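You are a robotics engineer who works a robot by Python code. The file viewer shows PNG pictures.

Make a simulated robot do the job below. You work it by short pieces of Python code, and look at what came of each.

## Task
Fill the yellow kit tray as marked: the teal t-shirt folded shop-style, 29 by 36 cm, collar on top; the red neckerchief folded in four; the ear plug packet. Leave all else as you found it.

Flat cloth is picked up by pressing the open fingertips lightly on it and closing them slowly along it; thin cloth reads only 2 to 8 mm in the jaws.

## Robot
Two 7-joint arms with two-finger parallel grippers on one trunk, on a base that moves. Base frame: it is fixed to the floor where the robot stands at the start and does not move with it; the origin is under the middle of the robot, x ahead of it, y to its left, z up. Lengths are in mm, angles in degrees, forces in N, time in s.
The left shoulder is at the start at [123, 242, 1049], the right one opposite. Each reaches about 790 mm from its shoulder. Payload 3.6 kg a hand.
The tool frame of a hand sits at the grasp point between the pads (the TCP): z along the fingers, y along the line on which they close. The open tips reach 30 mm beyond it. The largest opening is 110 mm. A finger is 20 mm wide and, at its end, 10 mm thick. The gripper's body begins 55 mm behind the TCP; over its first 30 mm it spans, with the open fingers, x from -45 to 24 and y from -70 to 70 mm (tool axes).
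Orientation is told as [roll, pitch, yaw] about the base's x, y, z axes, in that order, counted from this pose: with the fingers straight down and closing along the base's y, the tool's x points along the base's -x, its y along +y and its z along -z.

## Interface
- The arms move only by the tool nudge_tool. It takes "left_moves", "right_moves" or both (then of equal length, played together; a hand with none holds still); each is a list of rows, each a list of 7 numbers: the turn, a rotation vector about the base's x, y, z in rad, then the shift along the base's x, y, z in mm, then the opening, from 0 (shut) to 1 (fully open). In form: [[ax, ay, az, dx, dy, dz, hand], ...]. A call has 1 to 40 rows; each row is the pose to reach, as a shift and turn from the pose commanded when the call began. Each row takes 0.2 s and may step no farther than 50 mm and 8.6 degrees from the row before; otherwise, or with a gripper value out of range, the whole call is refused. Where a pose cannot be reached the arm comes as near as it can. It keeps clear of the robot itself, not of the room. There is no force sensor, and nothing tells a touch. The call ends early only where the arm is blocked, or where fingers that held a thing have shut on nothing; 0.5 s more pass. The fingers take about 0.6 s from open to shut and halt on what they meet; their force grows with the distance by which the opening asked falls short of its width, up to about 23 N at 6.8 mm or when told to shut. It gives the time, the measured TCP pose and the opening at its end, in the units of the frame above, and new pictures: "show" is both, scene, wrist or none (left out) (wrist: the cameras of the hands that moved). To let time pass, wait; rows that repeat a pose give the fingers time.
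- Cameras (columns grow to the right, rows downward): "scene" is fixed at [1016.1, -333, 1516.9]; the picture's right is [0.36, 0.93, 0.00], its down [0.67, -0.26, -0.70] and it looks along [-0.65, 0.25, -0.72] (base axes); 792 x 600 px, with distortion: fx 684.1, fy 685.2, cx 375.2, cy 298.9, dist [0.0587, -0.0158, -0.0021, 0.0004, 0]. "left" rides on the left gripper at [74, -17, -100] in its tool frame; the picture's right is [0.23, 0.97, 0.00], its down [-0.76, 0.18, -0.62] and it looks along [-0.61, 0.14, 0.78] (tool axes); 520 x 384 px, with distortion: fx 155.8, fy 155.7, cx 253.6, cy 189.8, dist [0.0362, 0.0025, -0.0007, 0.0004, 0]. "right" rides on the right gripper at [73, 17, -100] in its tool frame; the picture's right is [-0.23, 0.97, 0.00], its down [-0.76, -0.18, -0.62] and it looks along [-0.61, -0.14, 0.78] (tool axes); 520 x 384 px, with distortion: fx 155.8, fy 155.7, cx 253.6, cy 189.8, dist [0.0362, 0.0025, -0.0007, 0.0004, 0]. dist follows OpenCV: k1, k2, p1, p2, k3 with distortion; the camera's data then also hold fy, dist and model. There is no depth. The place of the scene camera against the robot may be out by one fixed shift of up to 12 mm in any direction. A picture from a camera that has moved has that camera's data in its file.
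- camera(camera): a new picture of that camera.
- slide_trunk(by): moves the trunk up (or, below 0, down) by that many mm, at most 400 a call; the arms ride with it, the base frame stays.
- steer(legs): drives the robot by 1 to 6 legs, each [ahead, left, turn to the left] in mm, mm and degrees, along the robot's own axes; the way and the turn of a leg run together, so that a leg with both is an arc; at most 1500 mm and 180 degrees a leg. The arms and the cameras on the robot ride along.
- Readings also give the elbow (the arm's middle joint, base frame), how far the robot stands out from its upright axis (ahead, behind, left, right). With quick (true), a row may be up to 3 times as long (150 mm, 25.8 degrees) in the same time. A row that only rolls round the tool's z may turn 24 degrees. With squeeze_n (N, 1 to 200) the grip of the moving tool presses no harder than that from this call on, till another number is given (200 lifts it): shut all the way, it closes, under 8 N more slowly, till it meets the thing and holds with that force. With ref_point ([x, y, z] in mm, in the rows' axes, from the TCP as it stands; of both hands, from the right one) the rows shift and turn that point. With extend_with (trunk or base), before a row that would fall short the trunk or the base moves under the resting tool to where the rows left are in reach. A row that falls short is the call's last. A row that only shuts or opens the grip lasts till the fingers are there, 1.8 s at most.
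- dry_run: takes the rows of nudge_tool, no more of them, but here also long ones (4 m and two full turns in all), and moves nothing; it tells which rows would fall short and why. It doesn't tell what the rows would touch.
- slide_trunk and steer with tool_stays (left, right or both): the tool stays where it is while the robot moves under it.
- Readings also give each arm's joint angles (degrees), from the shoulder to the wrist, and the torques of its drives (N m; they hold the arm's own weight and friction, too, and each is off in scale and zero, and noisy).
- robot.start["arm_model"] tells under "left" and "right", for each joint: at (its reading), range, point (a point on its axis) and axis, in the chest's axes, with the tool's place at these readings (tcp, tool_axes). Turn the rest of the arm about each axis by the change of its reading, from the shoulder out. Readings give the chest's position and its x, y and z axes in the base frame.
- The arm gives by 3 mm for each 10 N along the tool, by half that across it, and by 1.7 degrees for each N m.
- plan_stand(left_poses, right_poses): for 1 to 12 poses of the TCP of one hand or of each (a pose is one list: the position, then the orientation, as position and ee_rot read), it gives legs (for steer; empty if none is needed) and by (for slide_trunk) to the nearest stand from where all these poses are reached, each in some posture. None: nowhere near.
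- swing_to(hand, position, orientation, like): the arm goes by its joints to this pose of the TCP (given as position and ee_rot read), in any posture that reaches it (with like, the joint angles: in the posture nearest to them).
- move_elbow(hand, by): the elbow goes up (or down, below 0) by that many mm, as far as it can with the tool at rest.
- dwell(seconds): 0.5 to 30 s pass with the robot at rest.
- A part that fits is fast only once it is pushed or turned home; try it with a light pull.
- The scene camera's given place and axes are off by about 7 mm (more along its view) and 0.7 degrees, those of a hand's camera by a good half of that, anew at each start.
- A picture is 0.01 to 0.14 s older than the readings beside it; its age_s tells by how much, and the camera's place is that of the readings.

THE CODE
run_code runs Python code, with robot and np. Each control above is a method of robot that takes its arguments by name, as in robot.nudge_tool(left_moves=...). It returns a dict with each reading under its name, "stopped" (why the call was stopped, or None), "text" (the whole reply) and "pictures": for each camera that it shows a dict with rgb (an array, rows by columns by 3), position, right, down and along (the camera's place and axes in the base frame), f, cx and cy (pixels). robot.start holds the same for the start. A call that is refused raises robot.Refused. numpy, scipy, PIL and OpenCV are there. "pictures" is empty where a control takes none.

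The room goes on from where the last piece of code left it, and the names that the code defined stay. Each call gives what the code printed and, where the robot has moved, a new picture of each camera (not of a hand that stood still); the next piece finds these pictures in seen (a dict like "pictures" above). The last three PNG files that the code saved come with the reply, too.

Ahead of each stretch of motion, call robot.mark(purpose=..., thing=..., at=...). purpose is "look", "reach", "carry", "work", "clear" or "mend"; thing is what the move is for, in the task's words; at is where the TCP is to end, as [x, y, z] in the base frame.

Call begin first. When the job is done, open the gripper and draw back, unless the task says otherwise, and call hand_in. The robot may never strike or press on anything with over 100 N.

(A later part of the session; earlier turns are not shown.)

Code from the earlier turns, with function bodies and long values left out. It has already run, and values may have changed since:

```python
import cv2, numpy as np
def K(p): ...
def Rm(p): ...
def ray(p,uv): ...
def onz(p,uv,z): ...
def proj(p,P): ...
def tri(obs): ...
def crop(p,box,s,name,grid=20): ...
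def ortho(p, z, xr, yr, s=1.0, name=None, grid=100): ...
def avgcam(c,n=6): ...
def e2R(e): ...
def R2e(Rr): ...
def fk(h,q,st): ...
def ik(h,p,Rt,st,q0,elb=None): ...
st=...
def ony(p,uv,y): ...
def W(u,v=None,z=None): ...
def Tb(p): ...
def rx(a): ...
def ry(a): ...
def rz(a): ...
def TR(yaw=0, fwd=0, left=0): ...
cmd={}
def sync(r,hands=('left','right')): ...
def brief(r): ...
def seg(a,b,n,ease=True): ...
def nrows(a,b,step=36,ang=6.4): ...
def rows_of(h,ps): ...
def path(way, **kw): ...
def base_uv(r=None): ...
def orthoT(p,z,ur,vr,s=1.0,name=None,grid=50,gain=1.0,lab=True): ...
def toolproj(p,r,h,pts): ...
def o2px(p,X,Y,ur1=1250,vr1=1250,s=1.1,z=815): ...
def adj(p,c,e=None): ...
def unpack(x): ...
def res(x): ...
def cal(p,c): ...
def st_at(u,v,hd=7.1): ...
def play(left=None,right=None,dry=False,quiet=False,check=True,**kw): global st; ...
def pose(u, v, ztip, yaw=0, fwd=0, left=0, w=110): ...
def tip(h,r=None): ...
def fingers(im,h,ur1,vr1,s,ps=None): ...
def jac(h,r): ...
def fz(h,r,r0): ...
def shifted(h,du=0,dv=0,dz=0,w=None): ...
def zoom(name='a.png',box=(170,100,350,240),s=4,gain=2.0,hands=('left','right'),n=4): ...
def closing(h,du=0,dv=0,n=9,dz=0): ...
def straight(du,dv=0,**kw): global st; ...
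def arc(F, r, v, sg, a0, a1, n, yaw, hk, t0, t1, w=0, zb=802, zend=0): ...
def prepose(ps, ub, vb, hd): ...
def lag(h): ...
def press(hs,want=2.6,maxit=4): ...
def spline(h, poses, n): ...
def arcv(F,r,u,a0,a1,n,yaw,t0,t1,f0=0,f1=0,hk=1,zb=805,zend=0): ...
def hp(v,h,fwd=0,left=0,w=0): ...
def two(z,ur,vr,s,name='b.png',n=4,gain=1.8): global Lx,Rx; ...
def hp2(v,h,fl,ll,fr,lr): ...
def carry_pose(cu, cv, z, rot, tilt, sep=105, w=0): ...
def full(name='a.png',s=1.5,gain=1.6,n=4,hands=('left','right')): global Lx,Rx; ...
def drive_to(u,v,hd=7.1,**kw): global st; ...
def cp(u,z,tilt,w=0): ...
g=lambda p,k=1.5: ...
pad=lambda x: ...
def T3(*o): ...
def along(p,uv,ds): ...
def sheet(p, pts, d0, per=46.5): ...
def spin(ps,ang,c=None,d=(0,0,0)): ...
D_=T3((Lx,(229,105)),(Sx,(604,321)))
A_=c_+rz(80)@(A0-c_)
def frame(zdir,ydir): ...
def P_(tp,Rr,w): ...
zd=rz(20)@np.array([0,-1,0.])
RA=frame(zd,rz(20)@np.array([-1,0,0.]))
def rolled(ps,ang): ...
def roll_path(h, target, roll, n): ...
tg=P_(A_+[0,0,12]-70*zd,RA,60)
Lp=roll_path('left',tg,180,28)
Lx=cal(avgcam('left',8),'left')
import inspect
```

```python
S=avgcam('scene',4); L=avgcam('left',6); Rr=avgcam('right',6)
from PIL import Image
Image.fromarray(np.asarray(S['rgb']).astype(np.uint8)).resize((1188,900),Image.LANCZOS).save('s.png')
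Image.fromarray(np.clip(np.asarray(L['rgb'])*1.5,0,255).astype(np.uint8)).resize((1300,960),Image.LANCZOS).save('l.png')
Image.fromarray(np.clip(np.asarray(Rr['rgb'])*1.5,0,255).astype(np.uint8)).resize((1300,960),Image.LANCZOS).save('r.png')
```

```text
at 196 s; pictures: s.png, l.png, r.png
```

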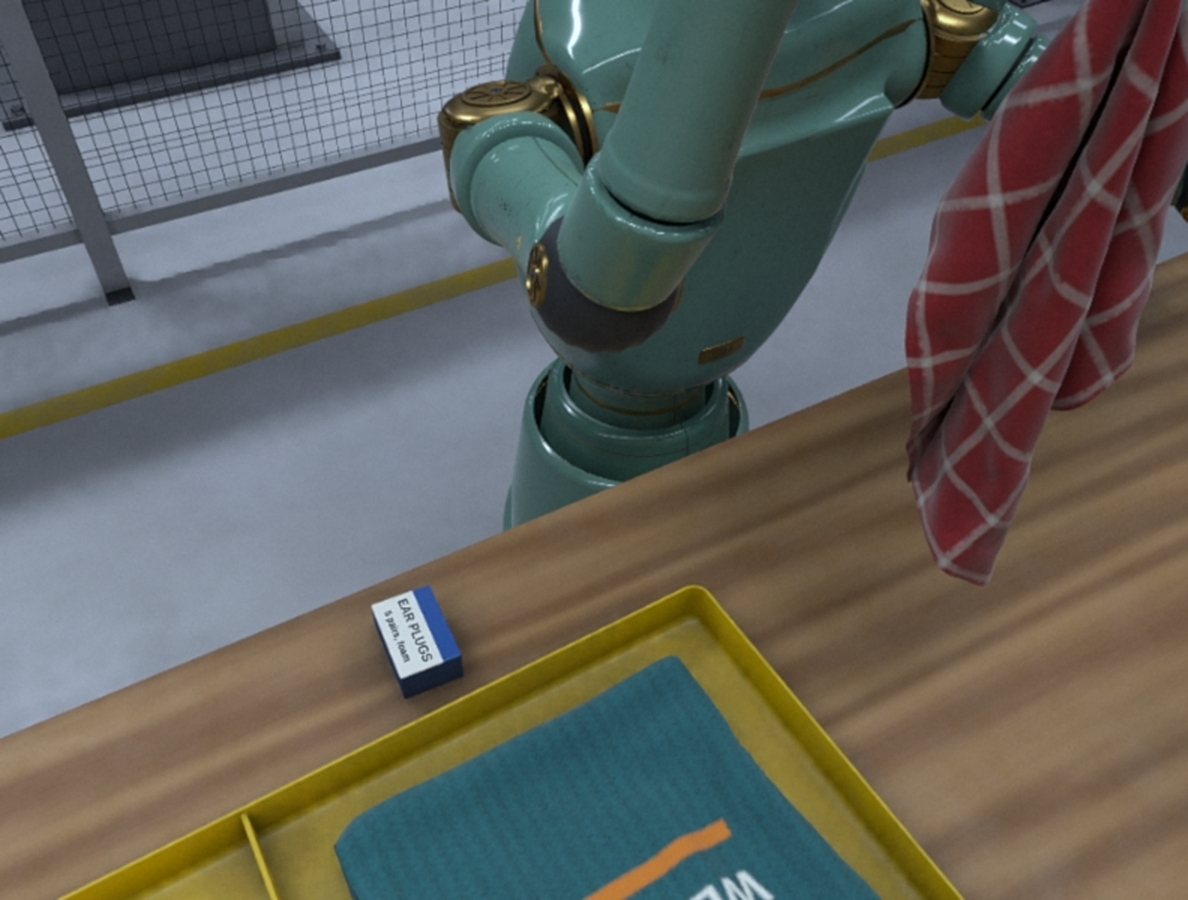

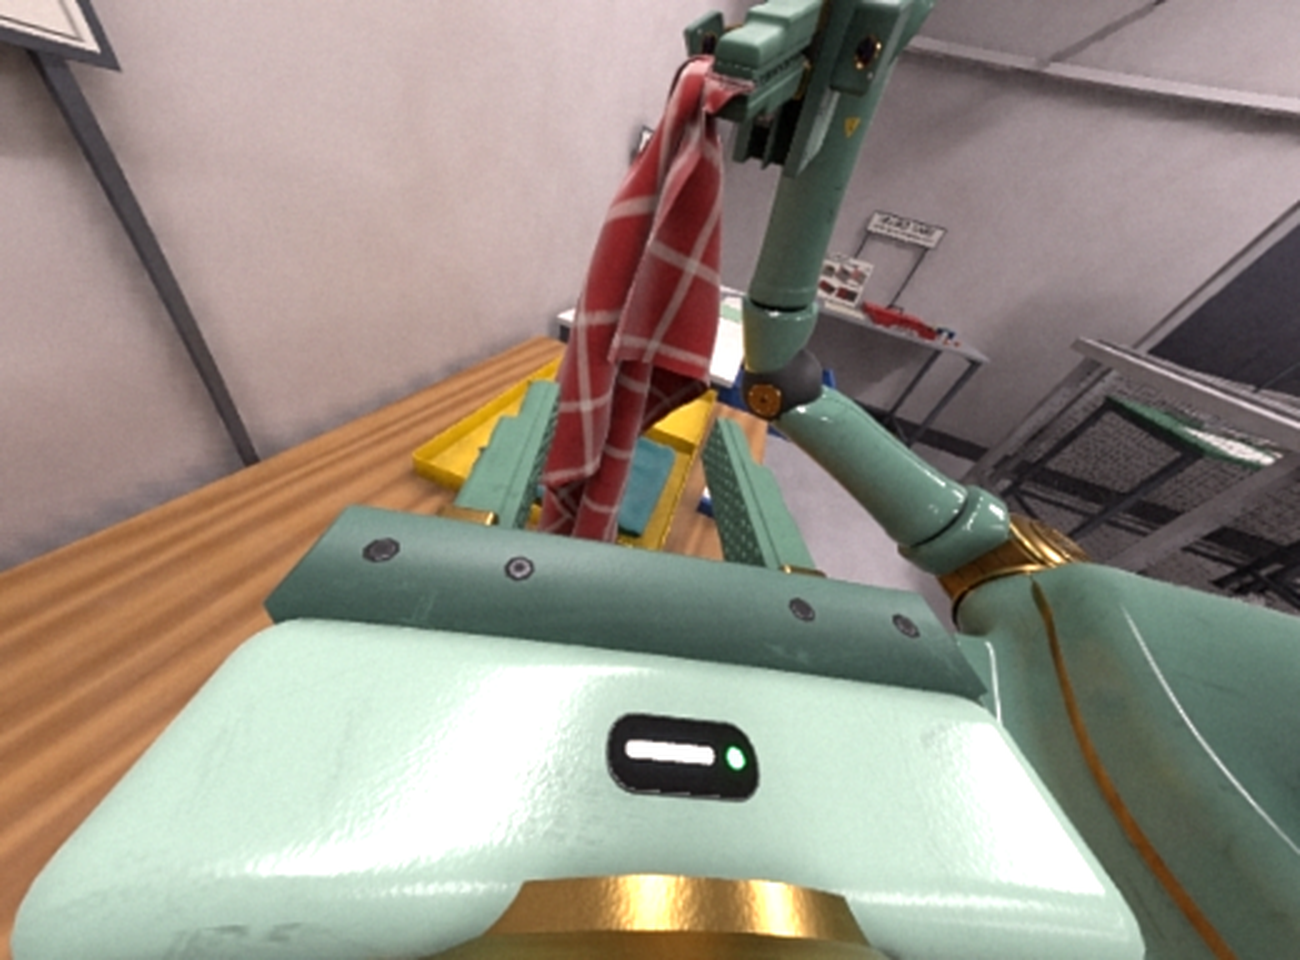

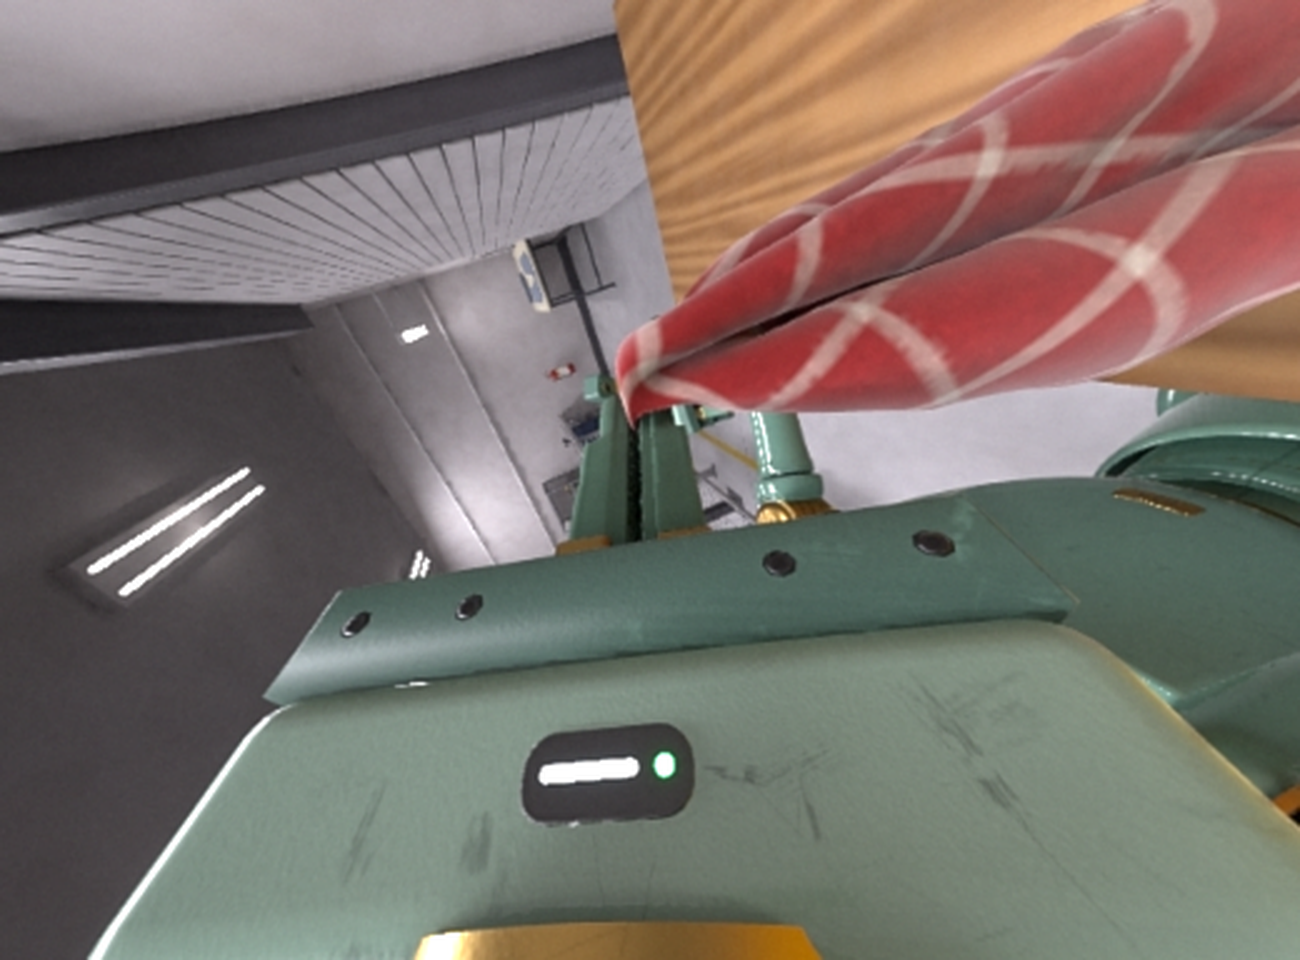

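```python
L0=cal(L,'left')
crop(g(L0),(210,60,320,190),8,'a.png',10)
robot.mark(purpose='reach',thing='red neckerchief',at=[float(x) for x in P_(A_+[0,0,12]+22*zd,RA,60)[0]])
play(**path([{'left':P_(A_+[2,0,14]-25*zd,RA,60),'n':3}]))
L1=cal(avgcam('left',6),'left')
crop(g(L1),(190,60,330,210),7,'b.png',10)
print(proj(L1,W(A_)))
```

```text
t=197.0 stop=None base=[105.8, 137.9, 7.1] chest=[209.6, 150.2, 1055.9]
 left uvz=[ 637.6  153.  1220.1] rot=[152.4, 90.0, -90.6] w=59.9 q=[  88   25  -27  116   99  -67 -153] elbow=[525. 486. 980.] tq=[13.5, 0.54, 5.11, -0.04, -0.13, 0.85, -0.03]
 right uvz=[ 645.5   22.1 1341.8] rot=[-68.0, -0.1, 177.0] w=2.4 q=[ 118   15  -15   73  140 -126  -54] elbow=[ 538. -190. 1137.] tq=[14.99, -0.52, 3.79, 1.1, -0.18, 0.38, 0.1]
[[251.8 169.3]]
at 197 s; pictures: scene, left, a.png, b.png
```

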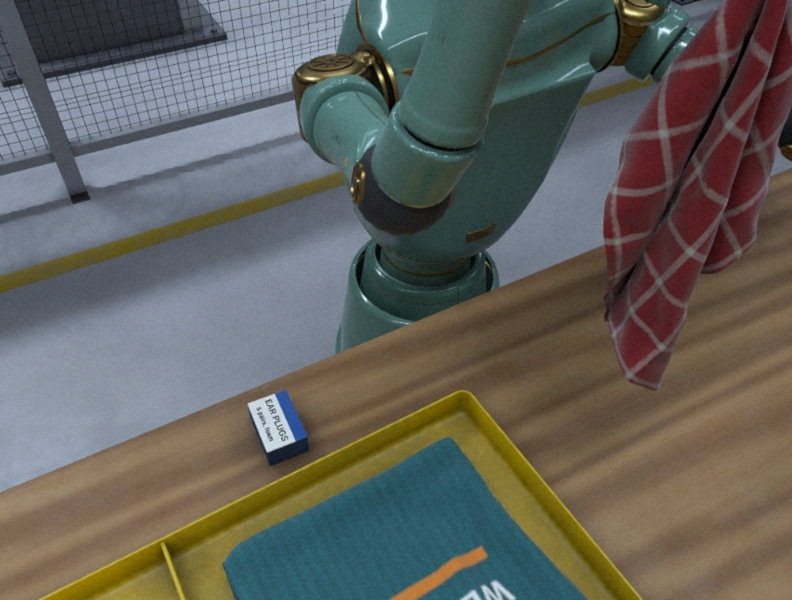

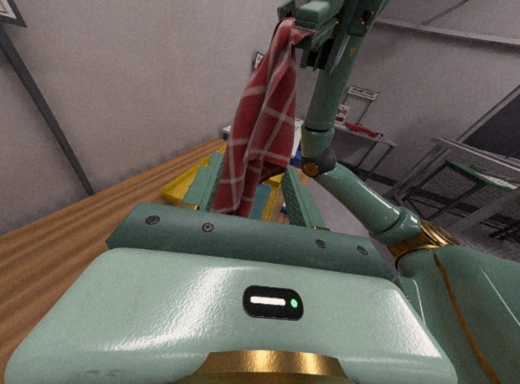

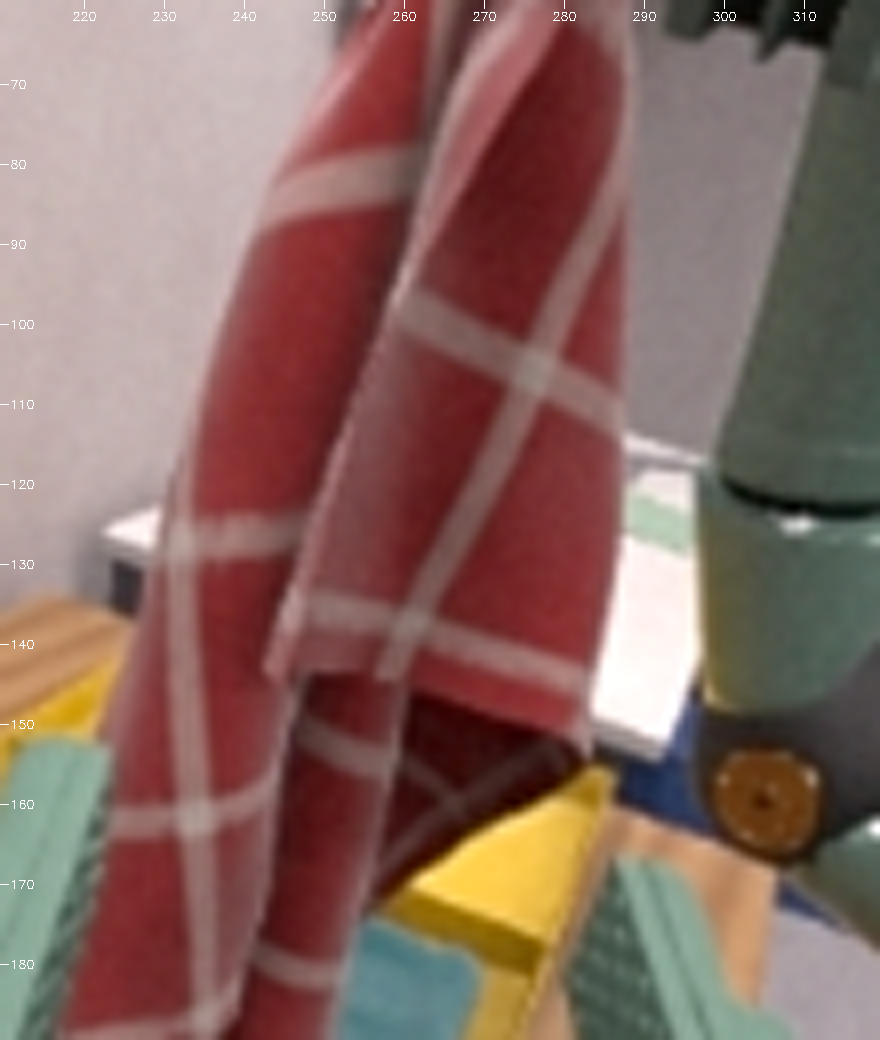

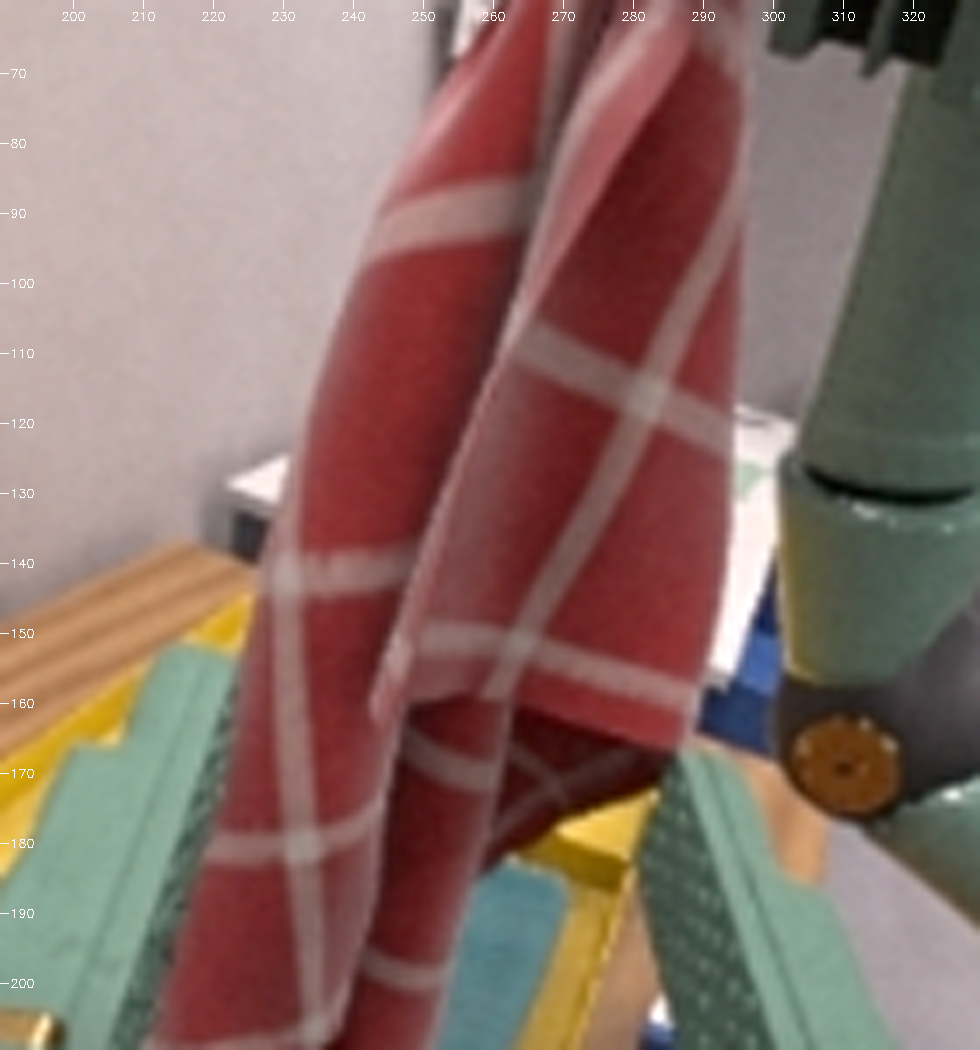

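```python
pts={'A':((243.2,144.5),(243.2,163)),'x1':((260.5,137.3),(264,151.5)),'x2':((276,106),(281.8,116.3)),'e':((282.5,150.5),(286.8,166.3)),'b':((258,144),(260,159)),'ed':((260,97),(263.5,107)),'back':((232,127),(230.3,141.5)),'back2':((233.5,161.7),(232.5,180.5))}
PT={}
for k,(a,b) in pts.items():
    print(k,end=' '); X=T3((L0,a),(L1,b)); PT[k]=X
    print('   tool',(W(X)-cmd['left'][0])@cmd['left'][1])
print(tip('left'))
```

```text
A [ 666.3  100.2 1208.8] 0.1
   tool [-11.3  -9.1  60. ]
x1 [ 655.4   53.5 1210.3] 0.5
   tool [ -9.8  17.1 100.1]
x2 [ 648.1   41.9 1256.3] 0.2
   tool [ 36.2  27.9 108.6]
e [ 617.6   38.3 1195.8] 0.7
   tool [-24.3  57.8 101.6]
b [ 657.3   53.  1198. ] 0.0
   tool [-22.1  15.5 101.3]
ed [ 667.3   66.8 1263.9] 0.3
   tool [43.8  1.4 91.8]
back [ 694.5   80.4 1218.9] 0.2
   tool [ -1.2 -28.8  88.3]
back2 [ 678.5   92.2 1173.1] 0.3
   tool [-47.  -17.8  71.7]
[ 647.8  124.8 1220.1]
at 197 s; pictures: none, as the robot has not moved
```

```python
p,Rm_,g_=cmd['left']
tg=(p+Rm_@np.array([-1,-3,48.]),Rm_,38/110)
play(**path([{'left':tg,'n':4}]))
L2=cal(avgcam('left',6),'left')
crop(g(L2),(190,80,330,230),7,'b.png',10)
```

```text
t=198.1 stop=None base=[105.8, 137.9, 7.1] chest=[209.6, 150.1, 1055.9]
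 left uvz=[ 656.2  108.3 1219.1] rot=[104.4, 90.0, -138.7] w=37.8 q=[  90   18  -32  110   92  -65 -154] elbow=[540. 449. 985.] tq=[14.11, -0.48, 4.62, 0.07, -0.22, 0.9, -0.06]
 right uvz=[ 645.5   22.  1341.7] rot=[-68.0, -0.1, 177.0] w=2.4 q=[ 118   15  -15   73  140 -126  -54] elbow=[ 538. -190. 1137.] tq=[15.07, -0.37, 3.73, 1.22, -0.17, 0.41, 0.12]
at 199 s; pictures: scene, left, b.png
```

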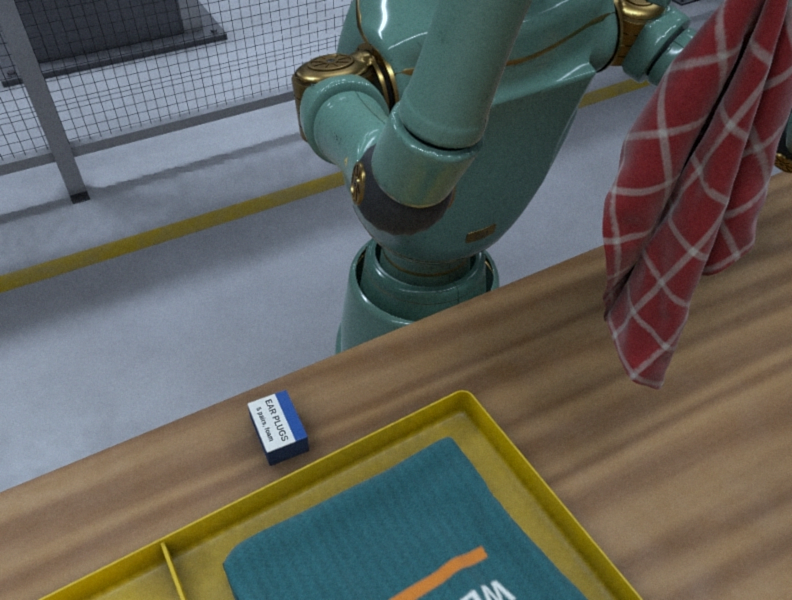

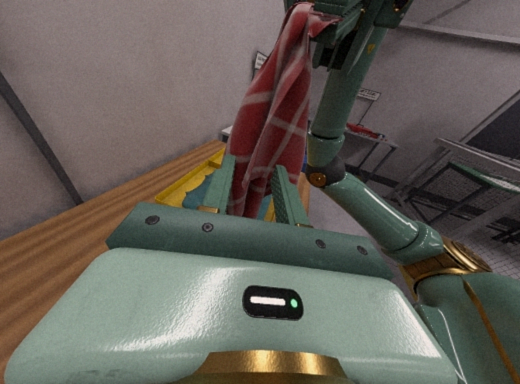

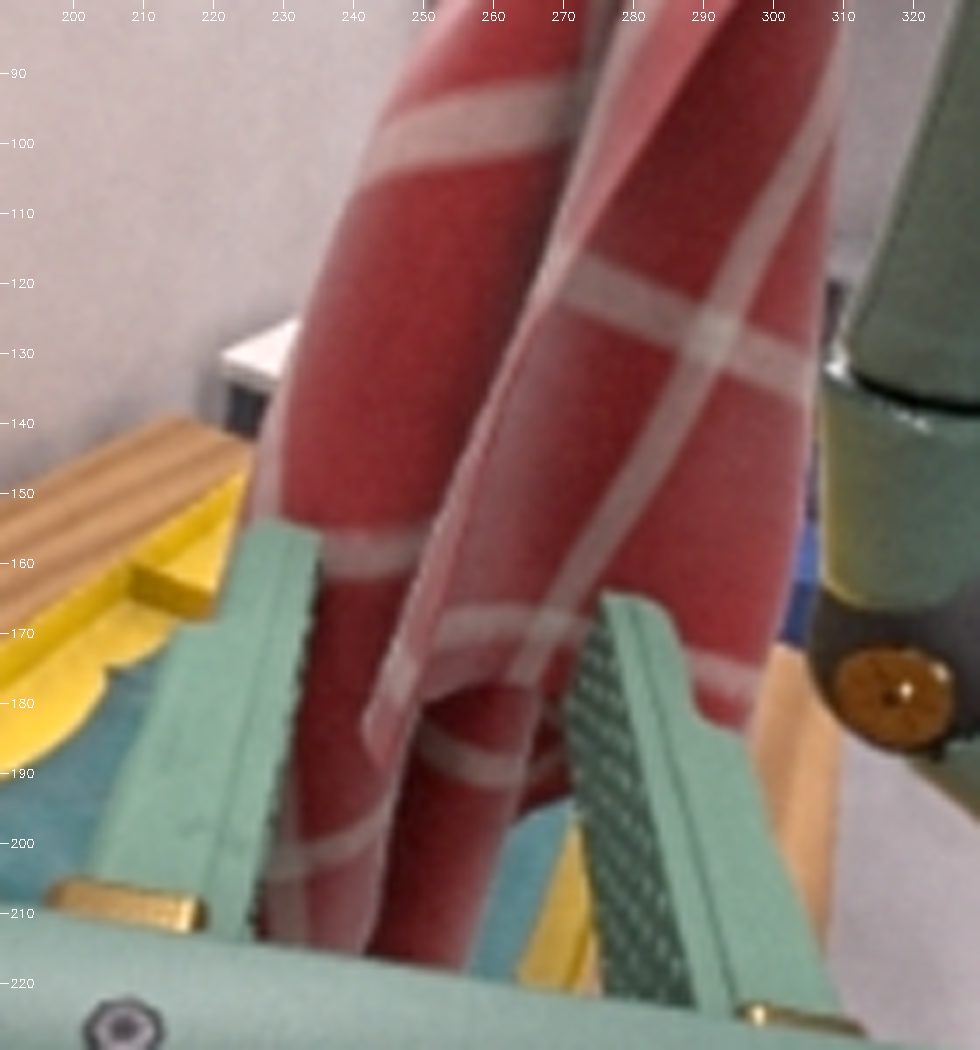

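```python
p3={'A':(242.5,186.5),'x1':(267.8,168.8),'x2':(291,128),'ed':(269,118.5),'b':(263.7,177.3),'back2':(230.8,202.5)}
for k,c in p3.items():
    a,b=pts[k]; print(k,end=' '); X=T3((L0,a),(L1,b),(L2,c)); PT[k]=X
    print('   tool',(W(X)-cmd['left'][0])@cmd['left'][1])
```

```text
A [ 668.1   95.4 1206.3] 0.6
   tool [-12.8  -6.1  17.2]
x1 [ 656.2   49.8 1208.9] 0.5
   tool [-10.2  20.6  55.9]
x2 [ 648.4   39.8 1256. ] 0.2
   tool [36.9 31.4 62.6]
ed [ 667.4   66.9 1263.8] 0.3
   tool [44.7  4.3 43.7]
b [ 657.5   52.2 1197.6] 0.1
   tool [-21.5  18.6  54.1]
back2 [ 681.7   82.9 1167.2] 0.6
   tool [-51.9 -14.6  33.5]
at 199 s; pictures: none, as the robot has not moved
```

```python
p,Rm_,g_=cmd['left']
t1=(p+Rm_@np.array([-4,3,14.]),Rm_,27/110)
t2=(t1[0],Rm_,0)
play(left=seg(cmd['left'],t1,3)+seg(t1,t2,3,False)+[t2])
L3=cal(avgcam('left',6),'left')
crop(g(L3),(190,80,330,230),7,'b.png',10)
```

```text
t=201.1 stop=None base=[105.8, 137.9, 7.1] chest=[209.7, 150.2, 1055.9]
 left uvz=[ 658.4   94.9 1215.4] rot=[88.1, 89.7, -155.0] w=2.4 q=[  90   17  -33  109   90  -64 -153] elbow=[542. 439. 984.] tq=[14.66, 0.44, 5.21, 0.43, -0.08, 0.78, -0.11]
 right uvz=[ 645.6   22.  1341.7] rot=[-68.0, -0.1, 177.0] w=2.4 q=[ 118   15  -15   73  140 -126  -54] elbow=[ 538. -190. 1137.] tq=[15.21, -0.25, 3.69, 1.27, -0.17, 0.42, 0.11]
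at 202 s; pictures: scene, left, b.png
```

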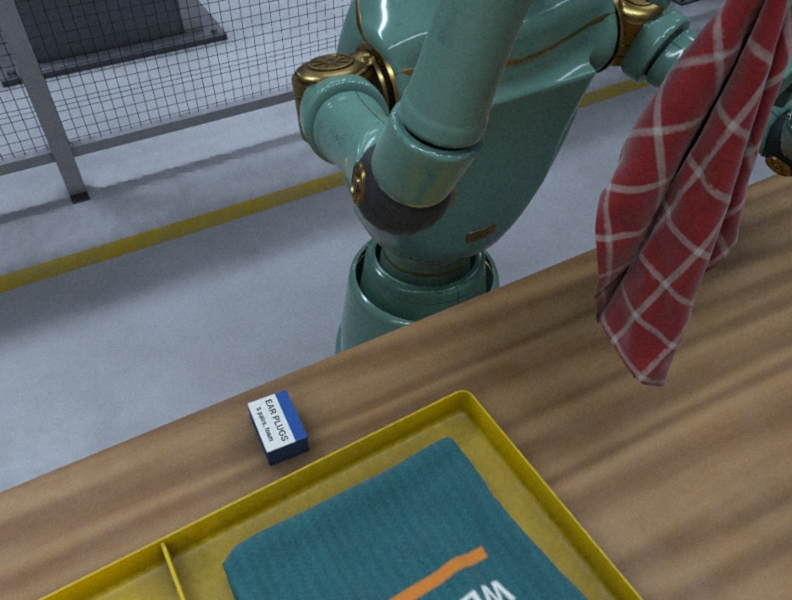

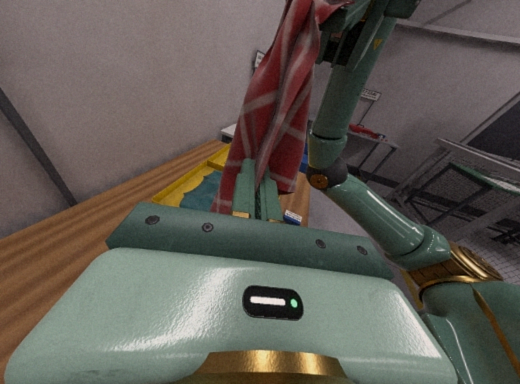

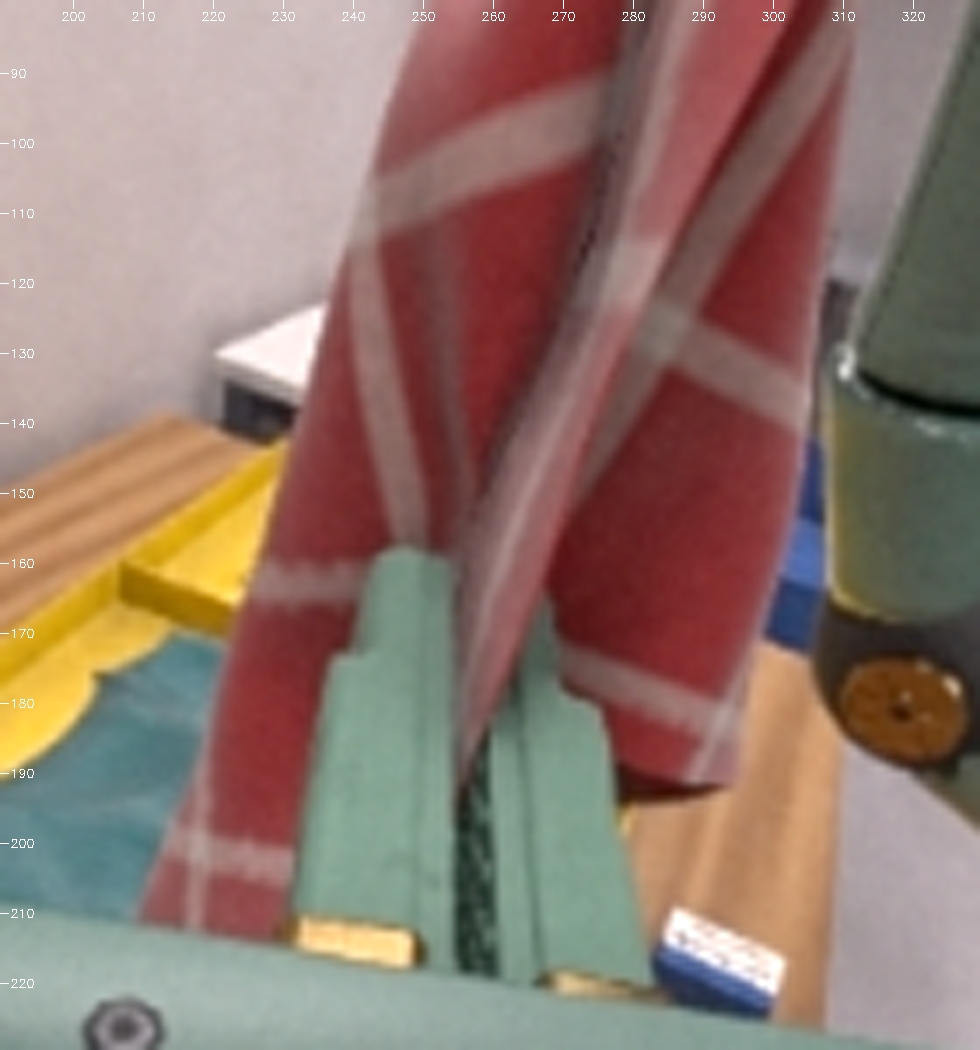

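```python
p,Rm_,g_=cmd['left']
t1=(p+Rm_@np.array([45,0,-60.]),Rm_,0)
robot.mark(purpose='work',thing='red neckerchief',at=[float(x) for x in t1[0]])
play(left=seg(cmd['left'],t1,4))
L4=cal(avgcam('left',6),'left')
crop(g(L4),(170,20,350,230),5,'b.png',10)
```

```text
t=202.9 stop=None base=[105.8, 137.9, 7.1] chest=[209.6, 150.3, 1056.1]
 left uvz=[ 638.4  151.1 1259.9] rot=[89.9, 89.7, -153.1] w=2.4 q=[  94   24  -28  110  101  -69 -150] elbow=[ 535.  477. 1015.] tq=[14.42, 0.14, 4.03, -0.92, -0.04, 0.77, -0.06]
 right uvz=[ 645.5   22.4 1341.6] rot=[-68.0, -0.1, 177.1] w=2.4 q=[ 118   14  -15   73  140 -126  -54] elbow=[ 537. -190. 1136.] tq=[15.54, -0.56, 3.93, 1.22, -0.22, 0.36, 0.11]
at 206 s; pictures: scene, left, b.png
```

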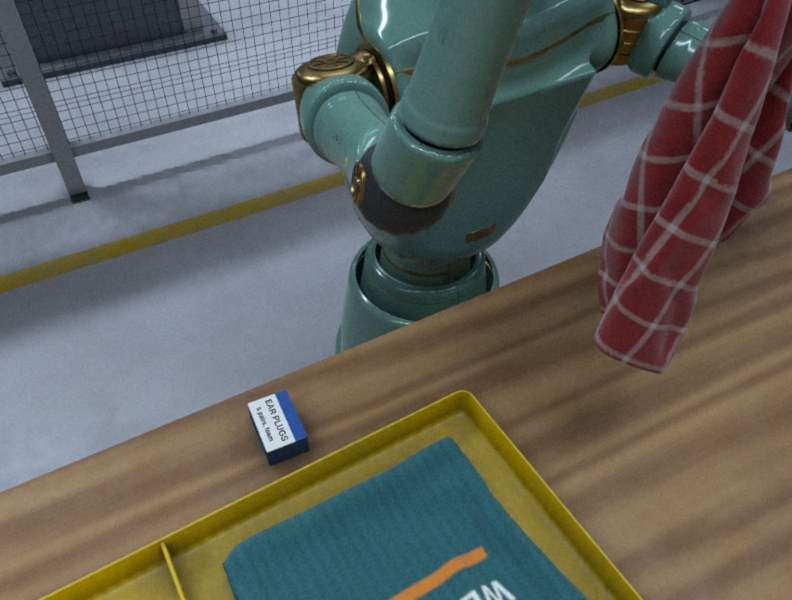

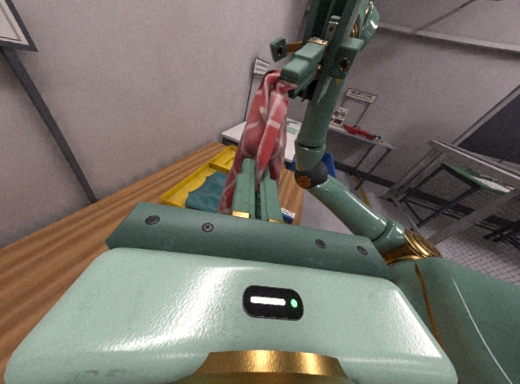

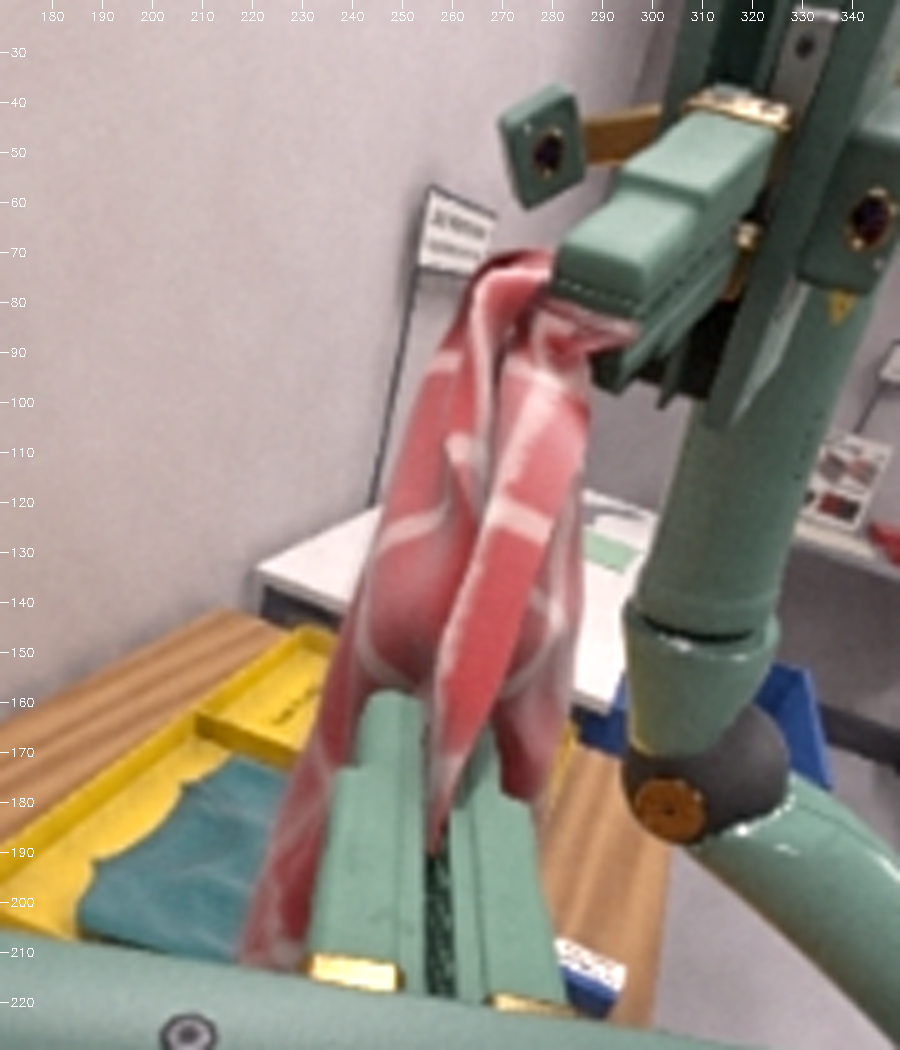

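```python
R4=cal(avgcam('right',6),'right')
crop(g(R4),(200,0,520,240),4,'a.png',20)
crop(g(avgcam('left',12),1.7),(220,90,310,200),10,'b.png',10)
```

```text
at 207 s; pictures: a.png, b.png
```

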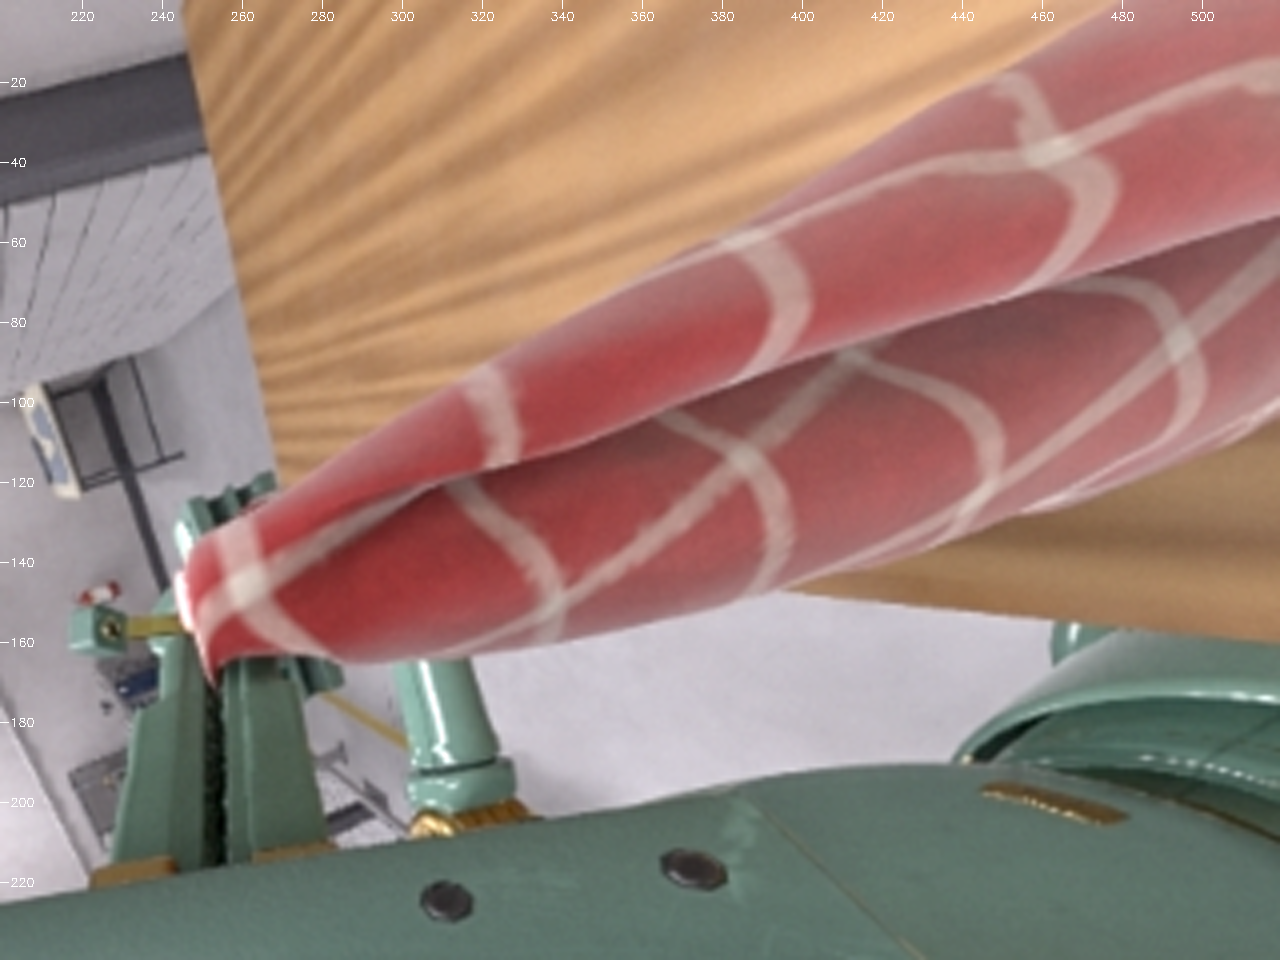

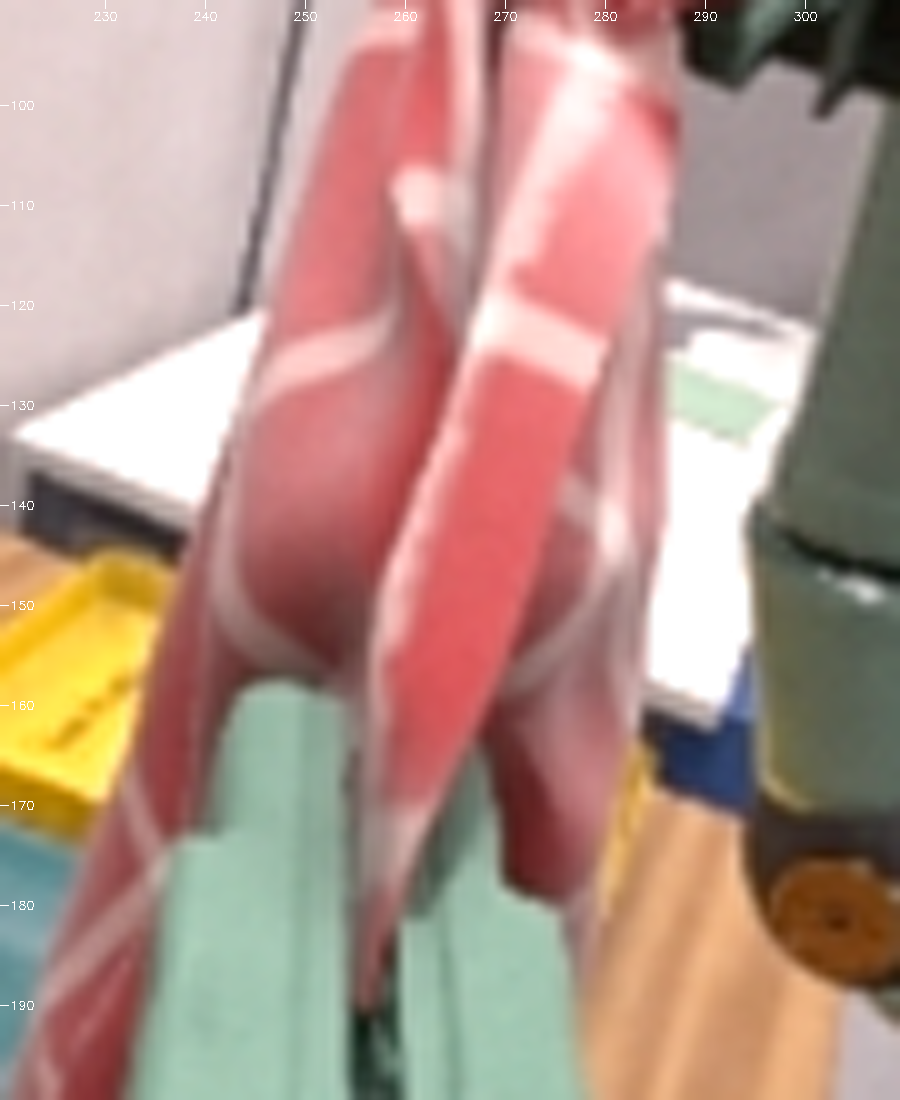

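```python
p,Rm_,g_=cmd['left']
t1=(p+Rm_@np.array([-45,2,52.]),Rm_,0)
t2=(t1[0],Rm_,26/110)
robot.mark(purpose='mend',thing='red neckerchief',at=[float(x) for x in t1[0]])
play(left=seg(cmd['left'],t1,4)+[t2,t2])
robot.dwell(seconds=0.5)
L5=cal(avgcam('left',8),'left')
crop(g(L5),(190,80,330,230),7,'b.png',10)
```

```text
t=208.6 stop=None base=[105.8, 137.9, 7.1] chest=[209.6, 150.1, 1056.2]
 left uvz=[ 653.9  101.2 1214.9] rot=[2.9, 89.7, 119.8] w=26.5 q=[  89   18  -32  110   91  -65 -153] elbow=[540. 445. 983.] tq=[15.04, 0.22, 5.13, 0.04, 0.01, 0.78, -0.1]
 right uvz=[ 645.6   22.  1341.7] rot=[-68.0, -0.1, 177.0] w=2.4 q=[ 118   15  -15   73  140 -126  -54] elbow=[ 538. -190. 1137.] tq=[15.21, -0.48, 3.81, 1.26, -0.16, 0.41, 0.12]
at 211 s; pictures: scene, left, b.png
```

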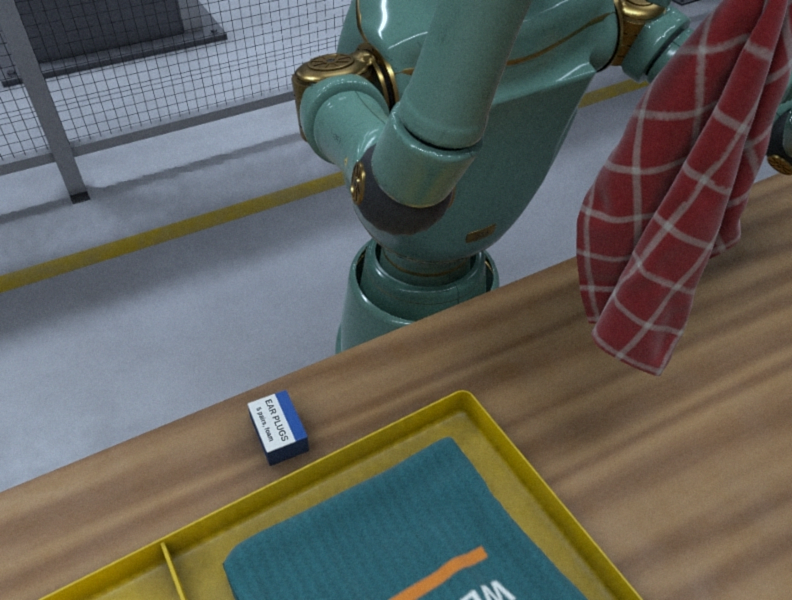

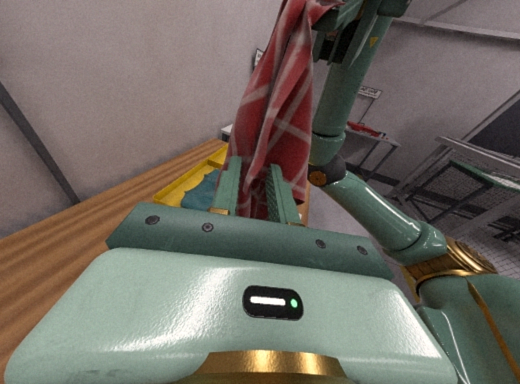

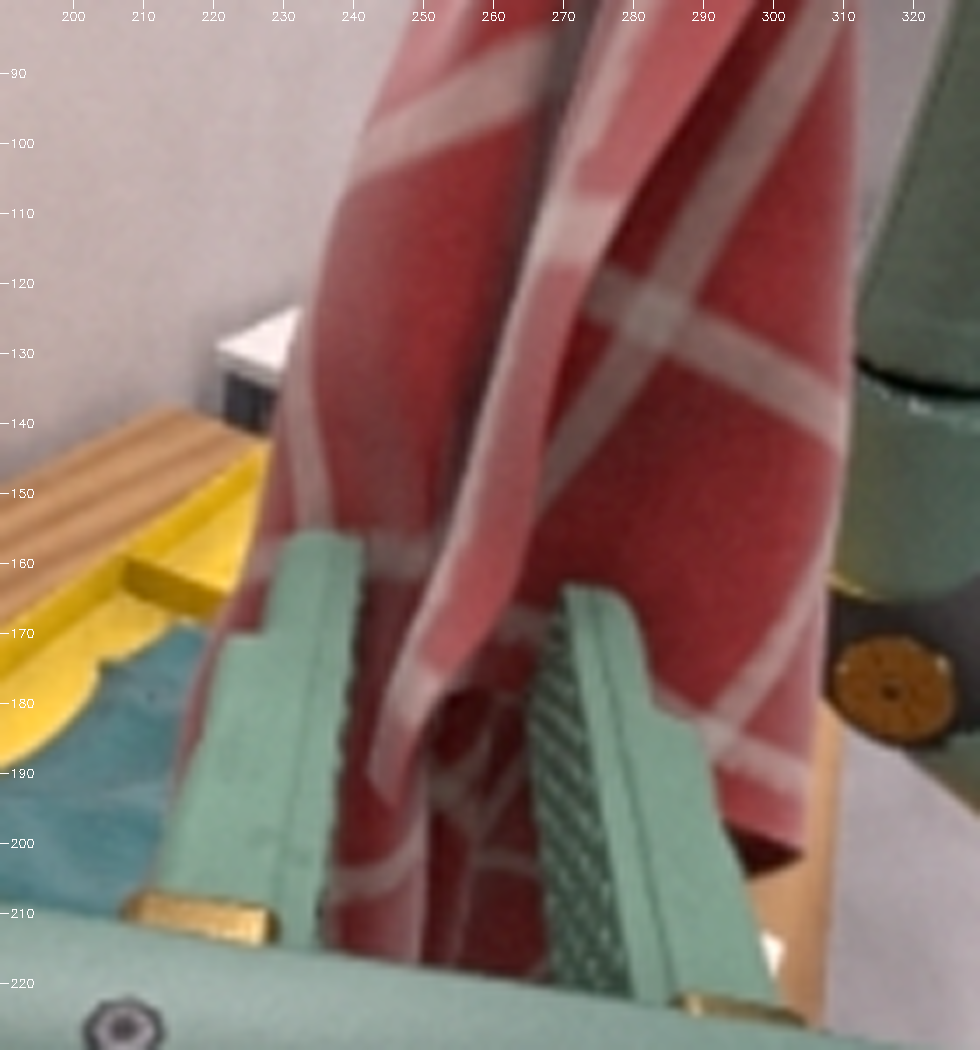

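```python
p,Rm_,g_=cmd['left']
t1=(p+Rm_@np.array([-1,1,-7.]),Rm_,26/110)
play(left=seg(cmd['left'],t1,2))
L6=cal(avgcam('left',8),'left')
crop(g(L6),(190,80,330,230),7,'b.png',10)
for z in (0,5,10,15,20,30):
    print(z,[proj(L6,cmd['left'][0]+Rm_@np.array([x,-7,z]))[0].round(1) for x in (-15,-10,0,10)])
```

```text
t=212.0 stop=None base=[105.8, 137.9, 7.1] chest=[209.6, 150.2, 1056.1]
 left uvz=[ 650.4  108.3 1213.7] rot=[-0.1, 89.7, 116.9] w=26.5 q=[  89   19  -32  112   92  -65 -153] elbow=[538. 451. 982.] tq=[14.98, -0.65, 4.78, 0.0, -0.01, 0.77, -0.1]
 right uvz=[ 645.6   22.1 1341.7] rot=[-68.0, -0.1, 177.0] w=2.4 q=[ 118   15  -15   73  140 -126  -54] elbow=[ 538. -190. 1137.] tq=[15.32, -0.32, 3.88, 1.11, -0.19, 0.42, 0.1]
0 [array([241. , 200.1]), array([242. , 195.9]), array([244.3, 186.9]), array([246.8, 176.9])]
5 [array([241.3, 196.3]), array([242.4, 192.2]), array([244.5, 183.2]), array([246.9, 173.4])]
10 [array([241.6, 192.8]), array([242.6, 188.6]), array([244.8, 179.8]), array([247.1, 170.1])]
15 [array([241.9, 189.4]), array([242.9, 185.3]), array([245. , 176.6]), array([247.3, 167. ])]
20 [array([242.2, 186.2]), array([243.2, 182.1]), array([245.2, 173.5]), array([247.4, 164.1])]
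30 [array([242.7, 180.3]), array([243.6, 176.3]), array([245.6, 167.9]), array([247.7, 158.7])]
at 212 s; pictures: scene, left, b.png
```

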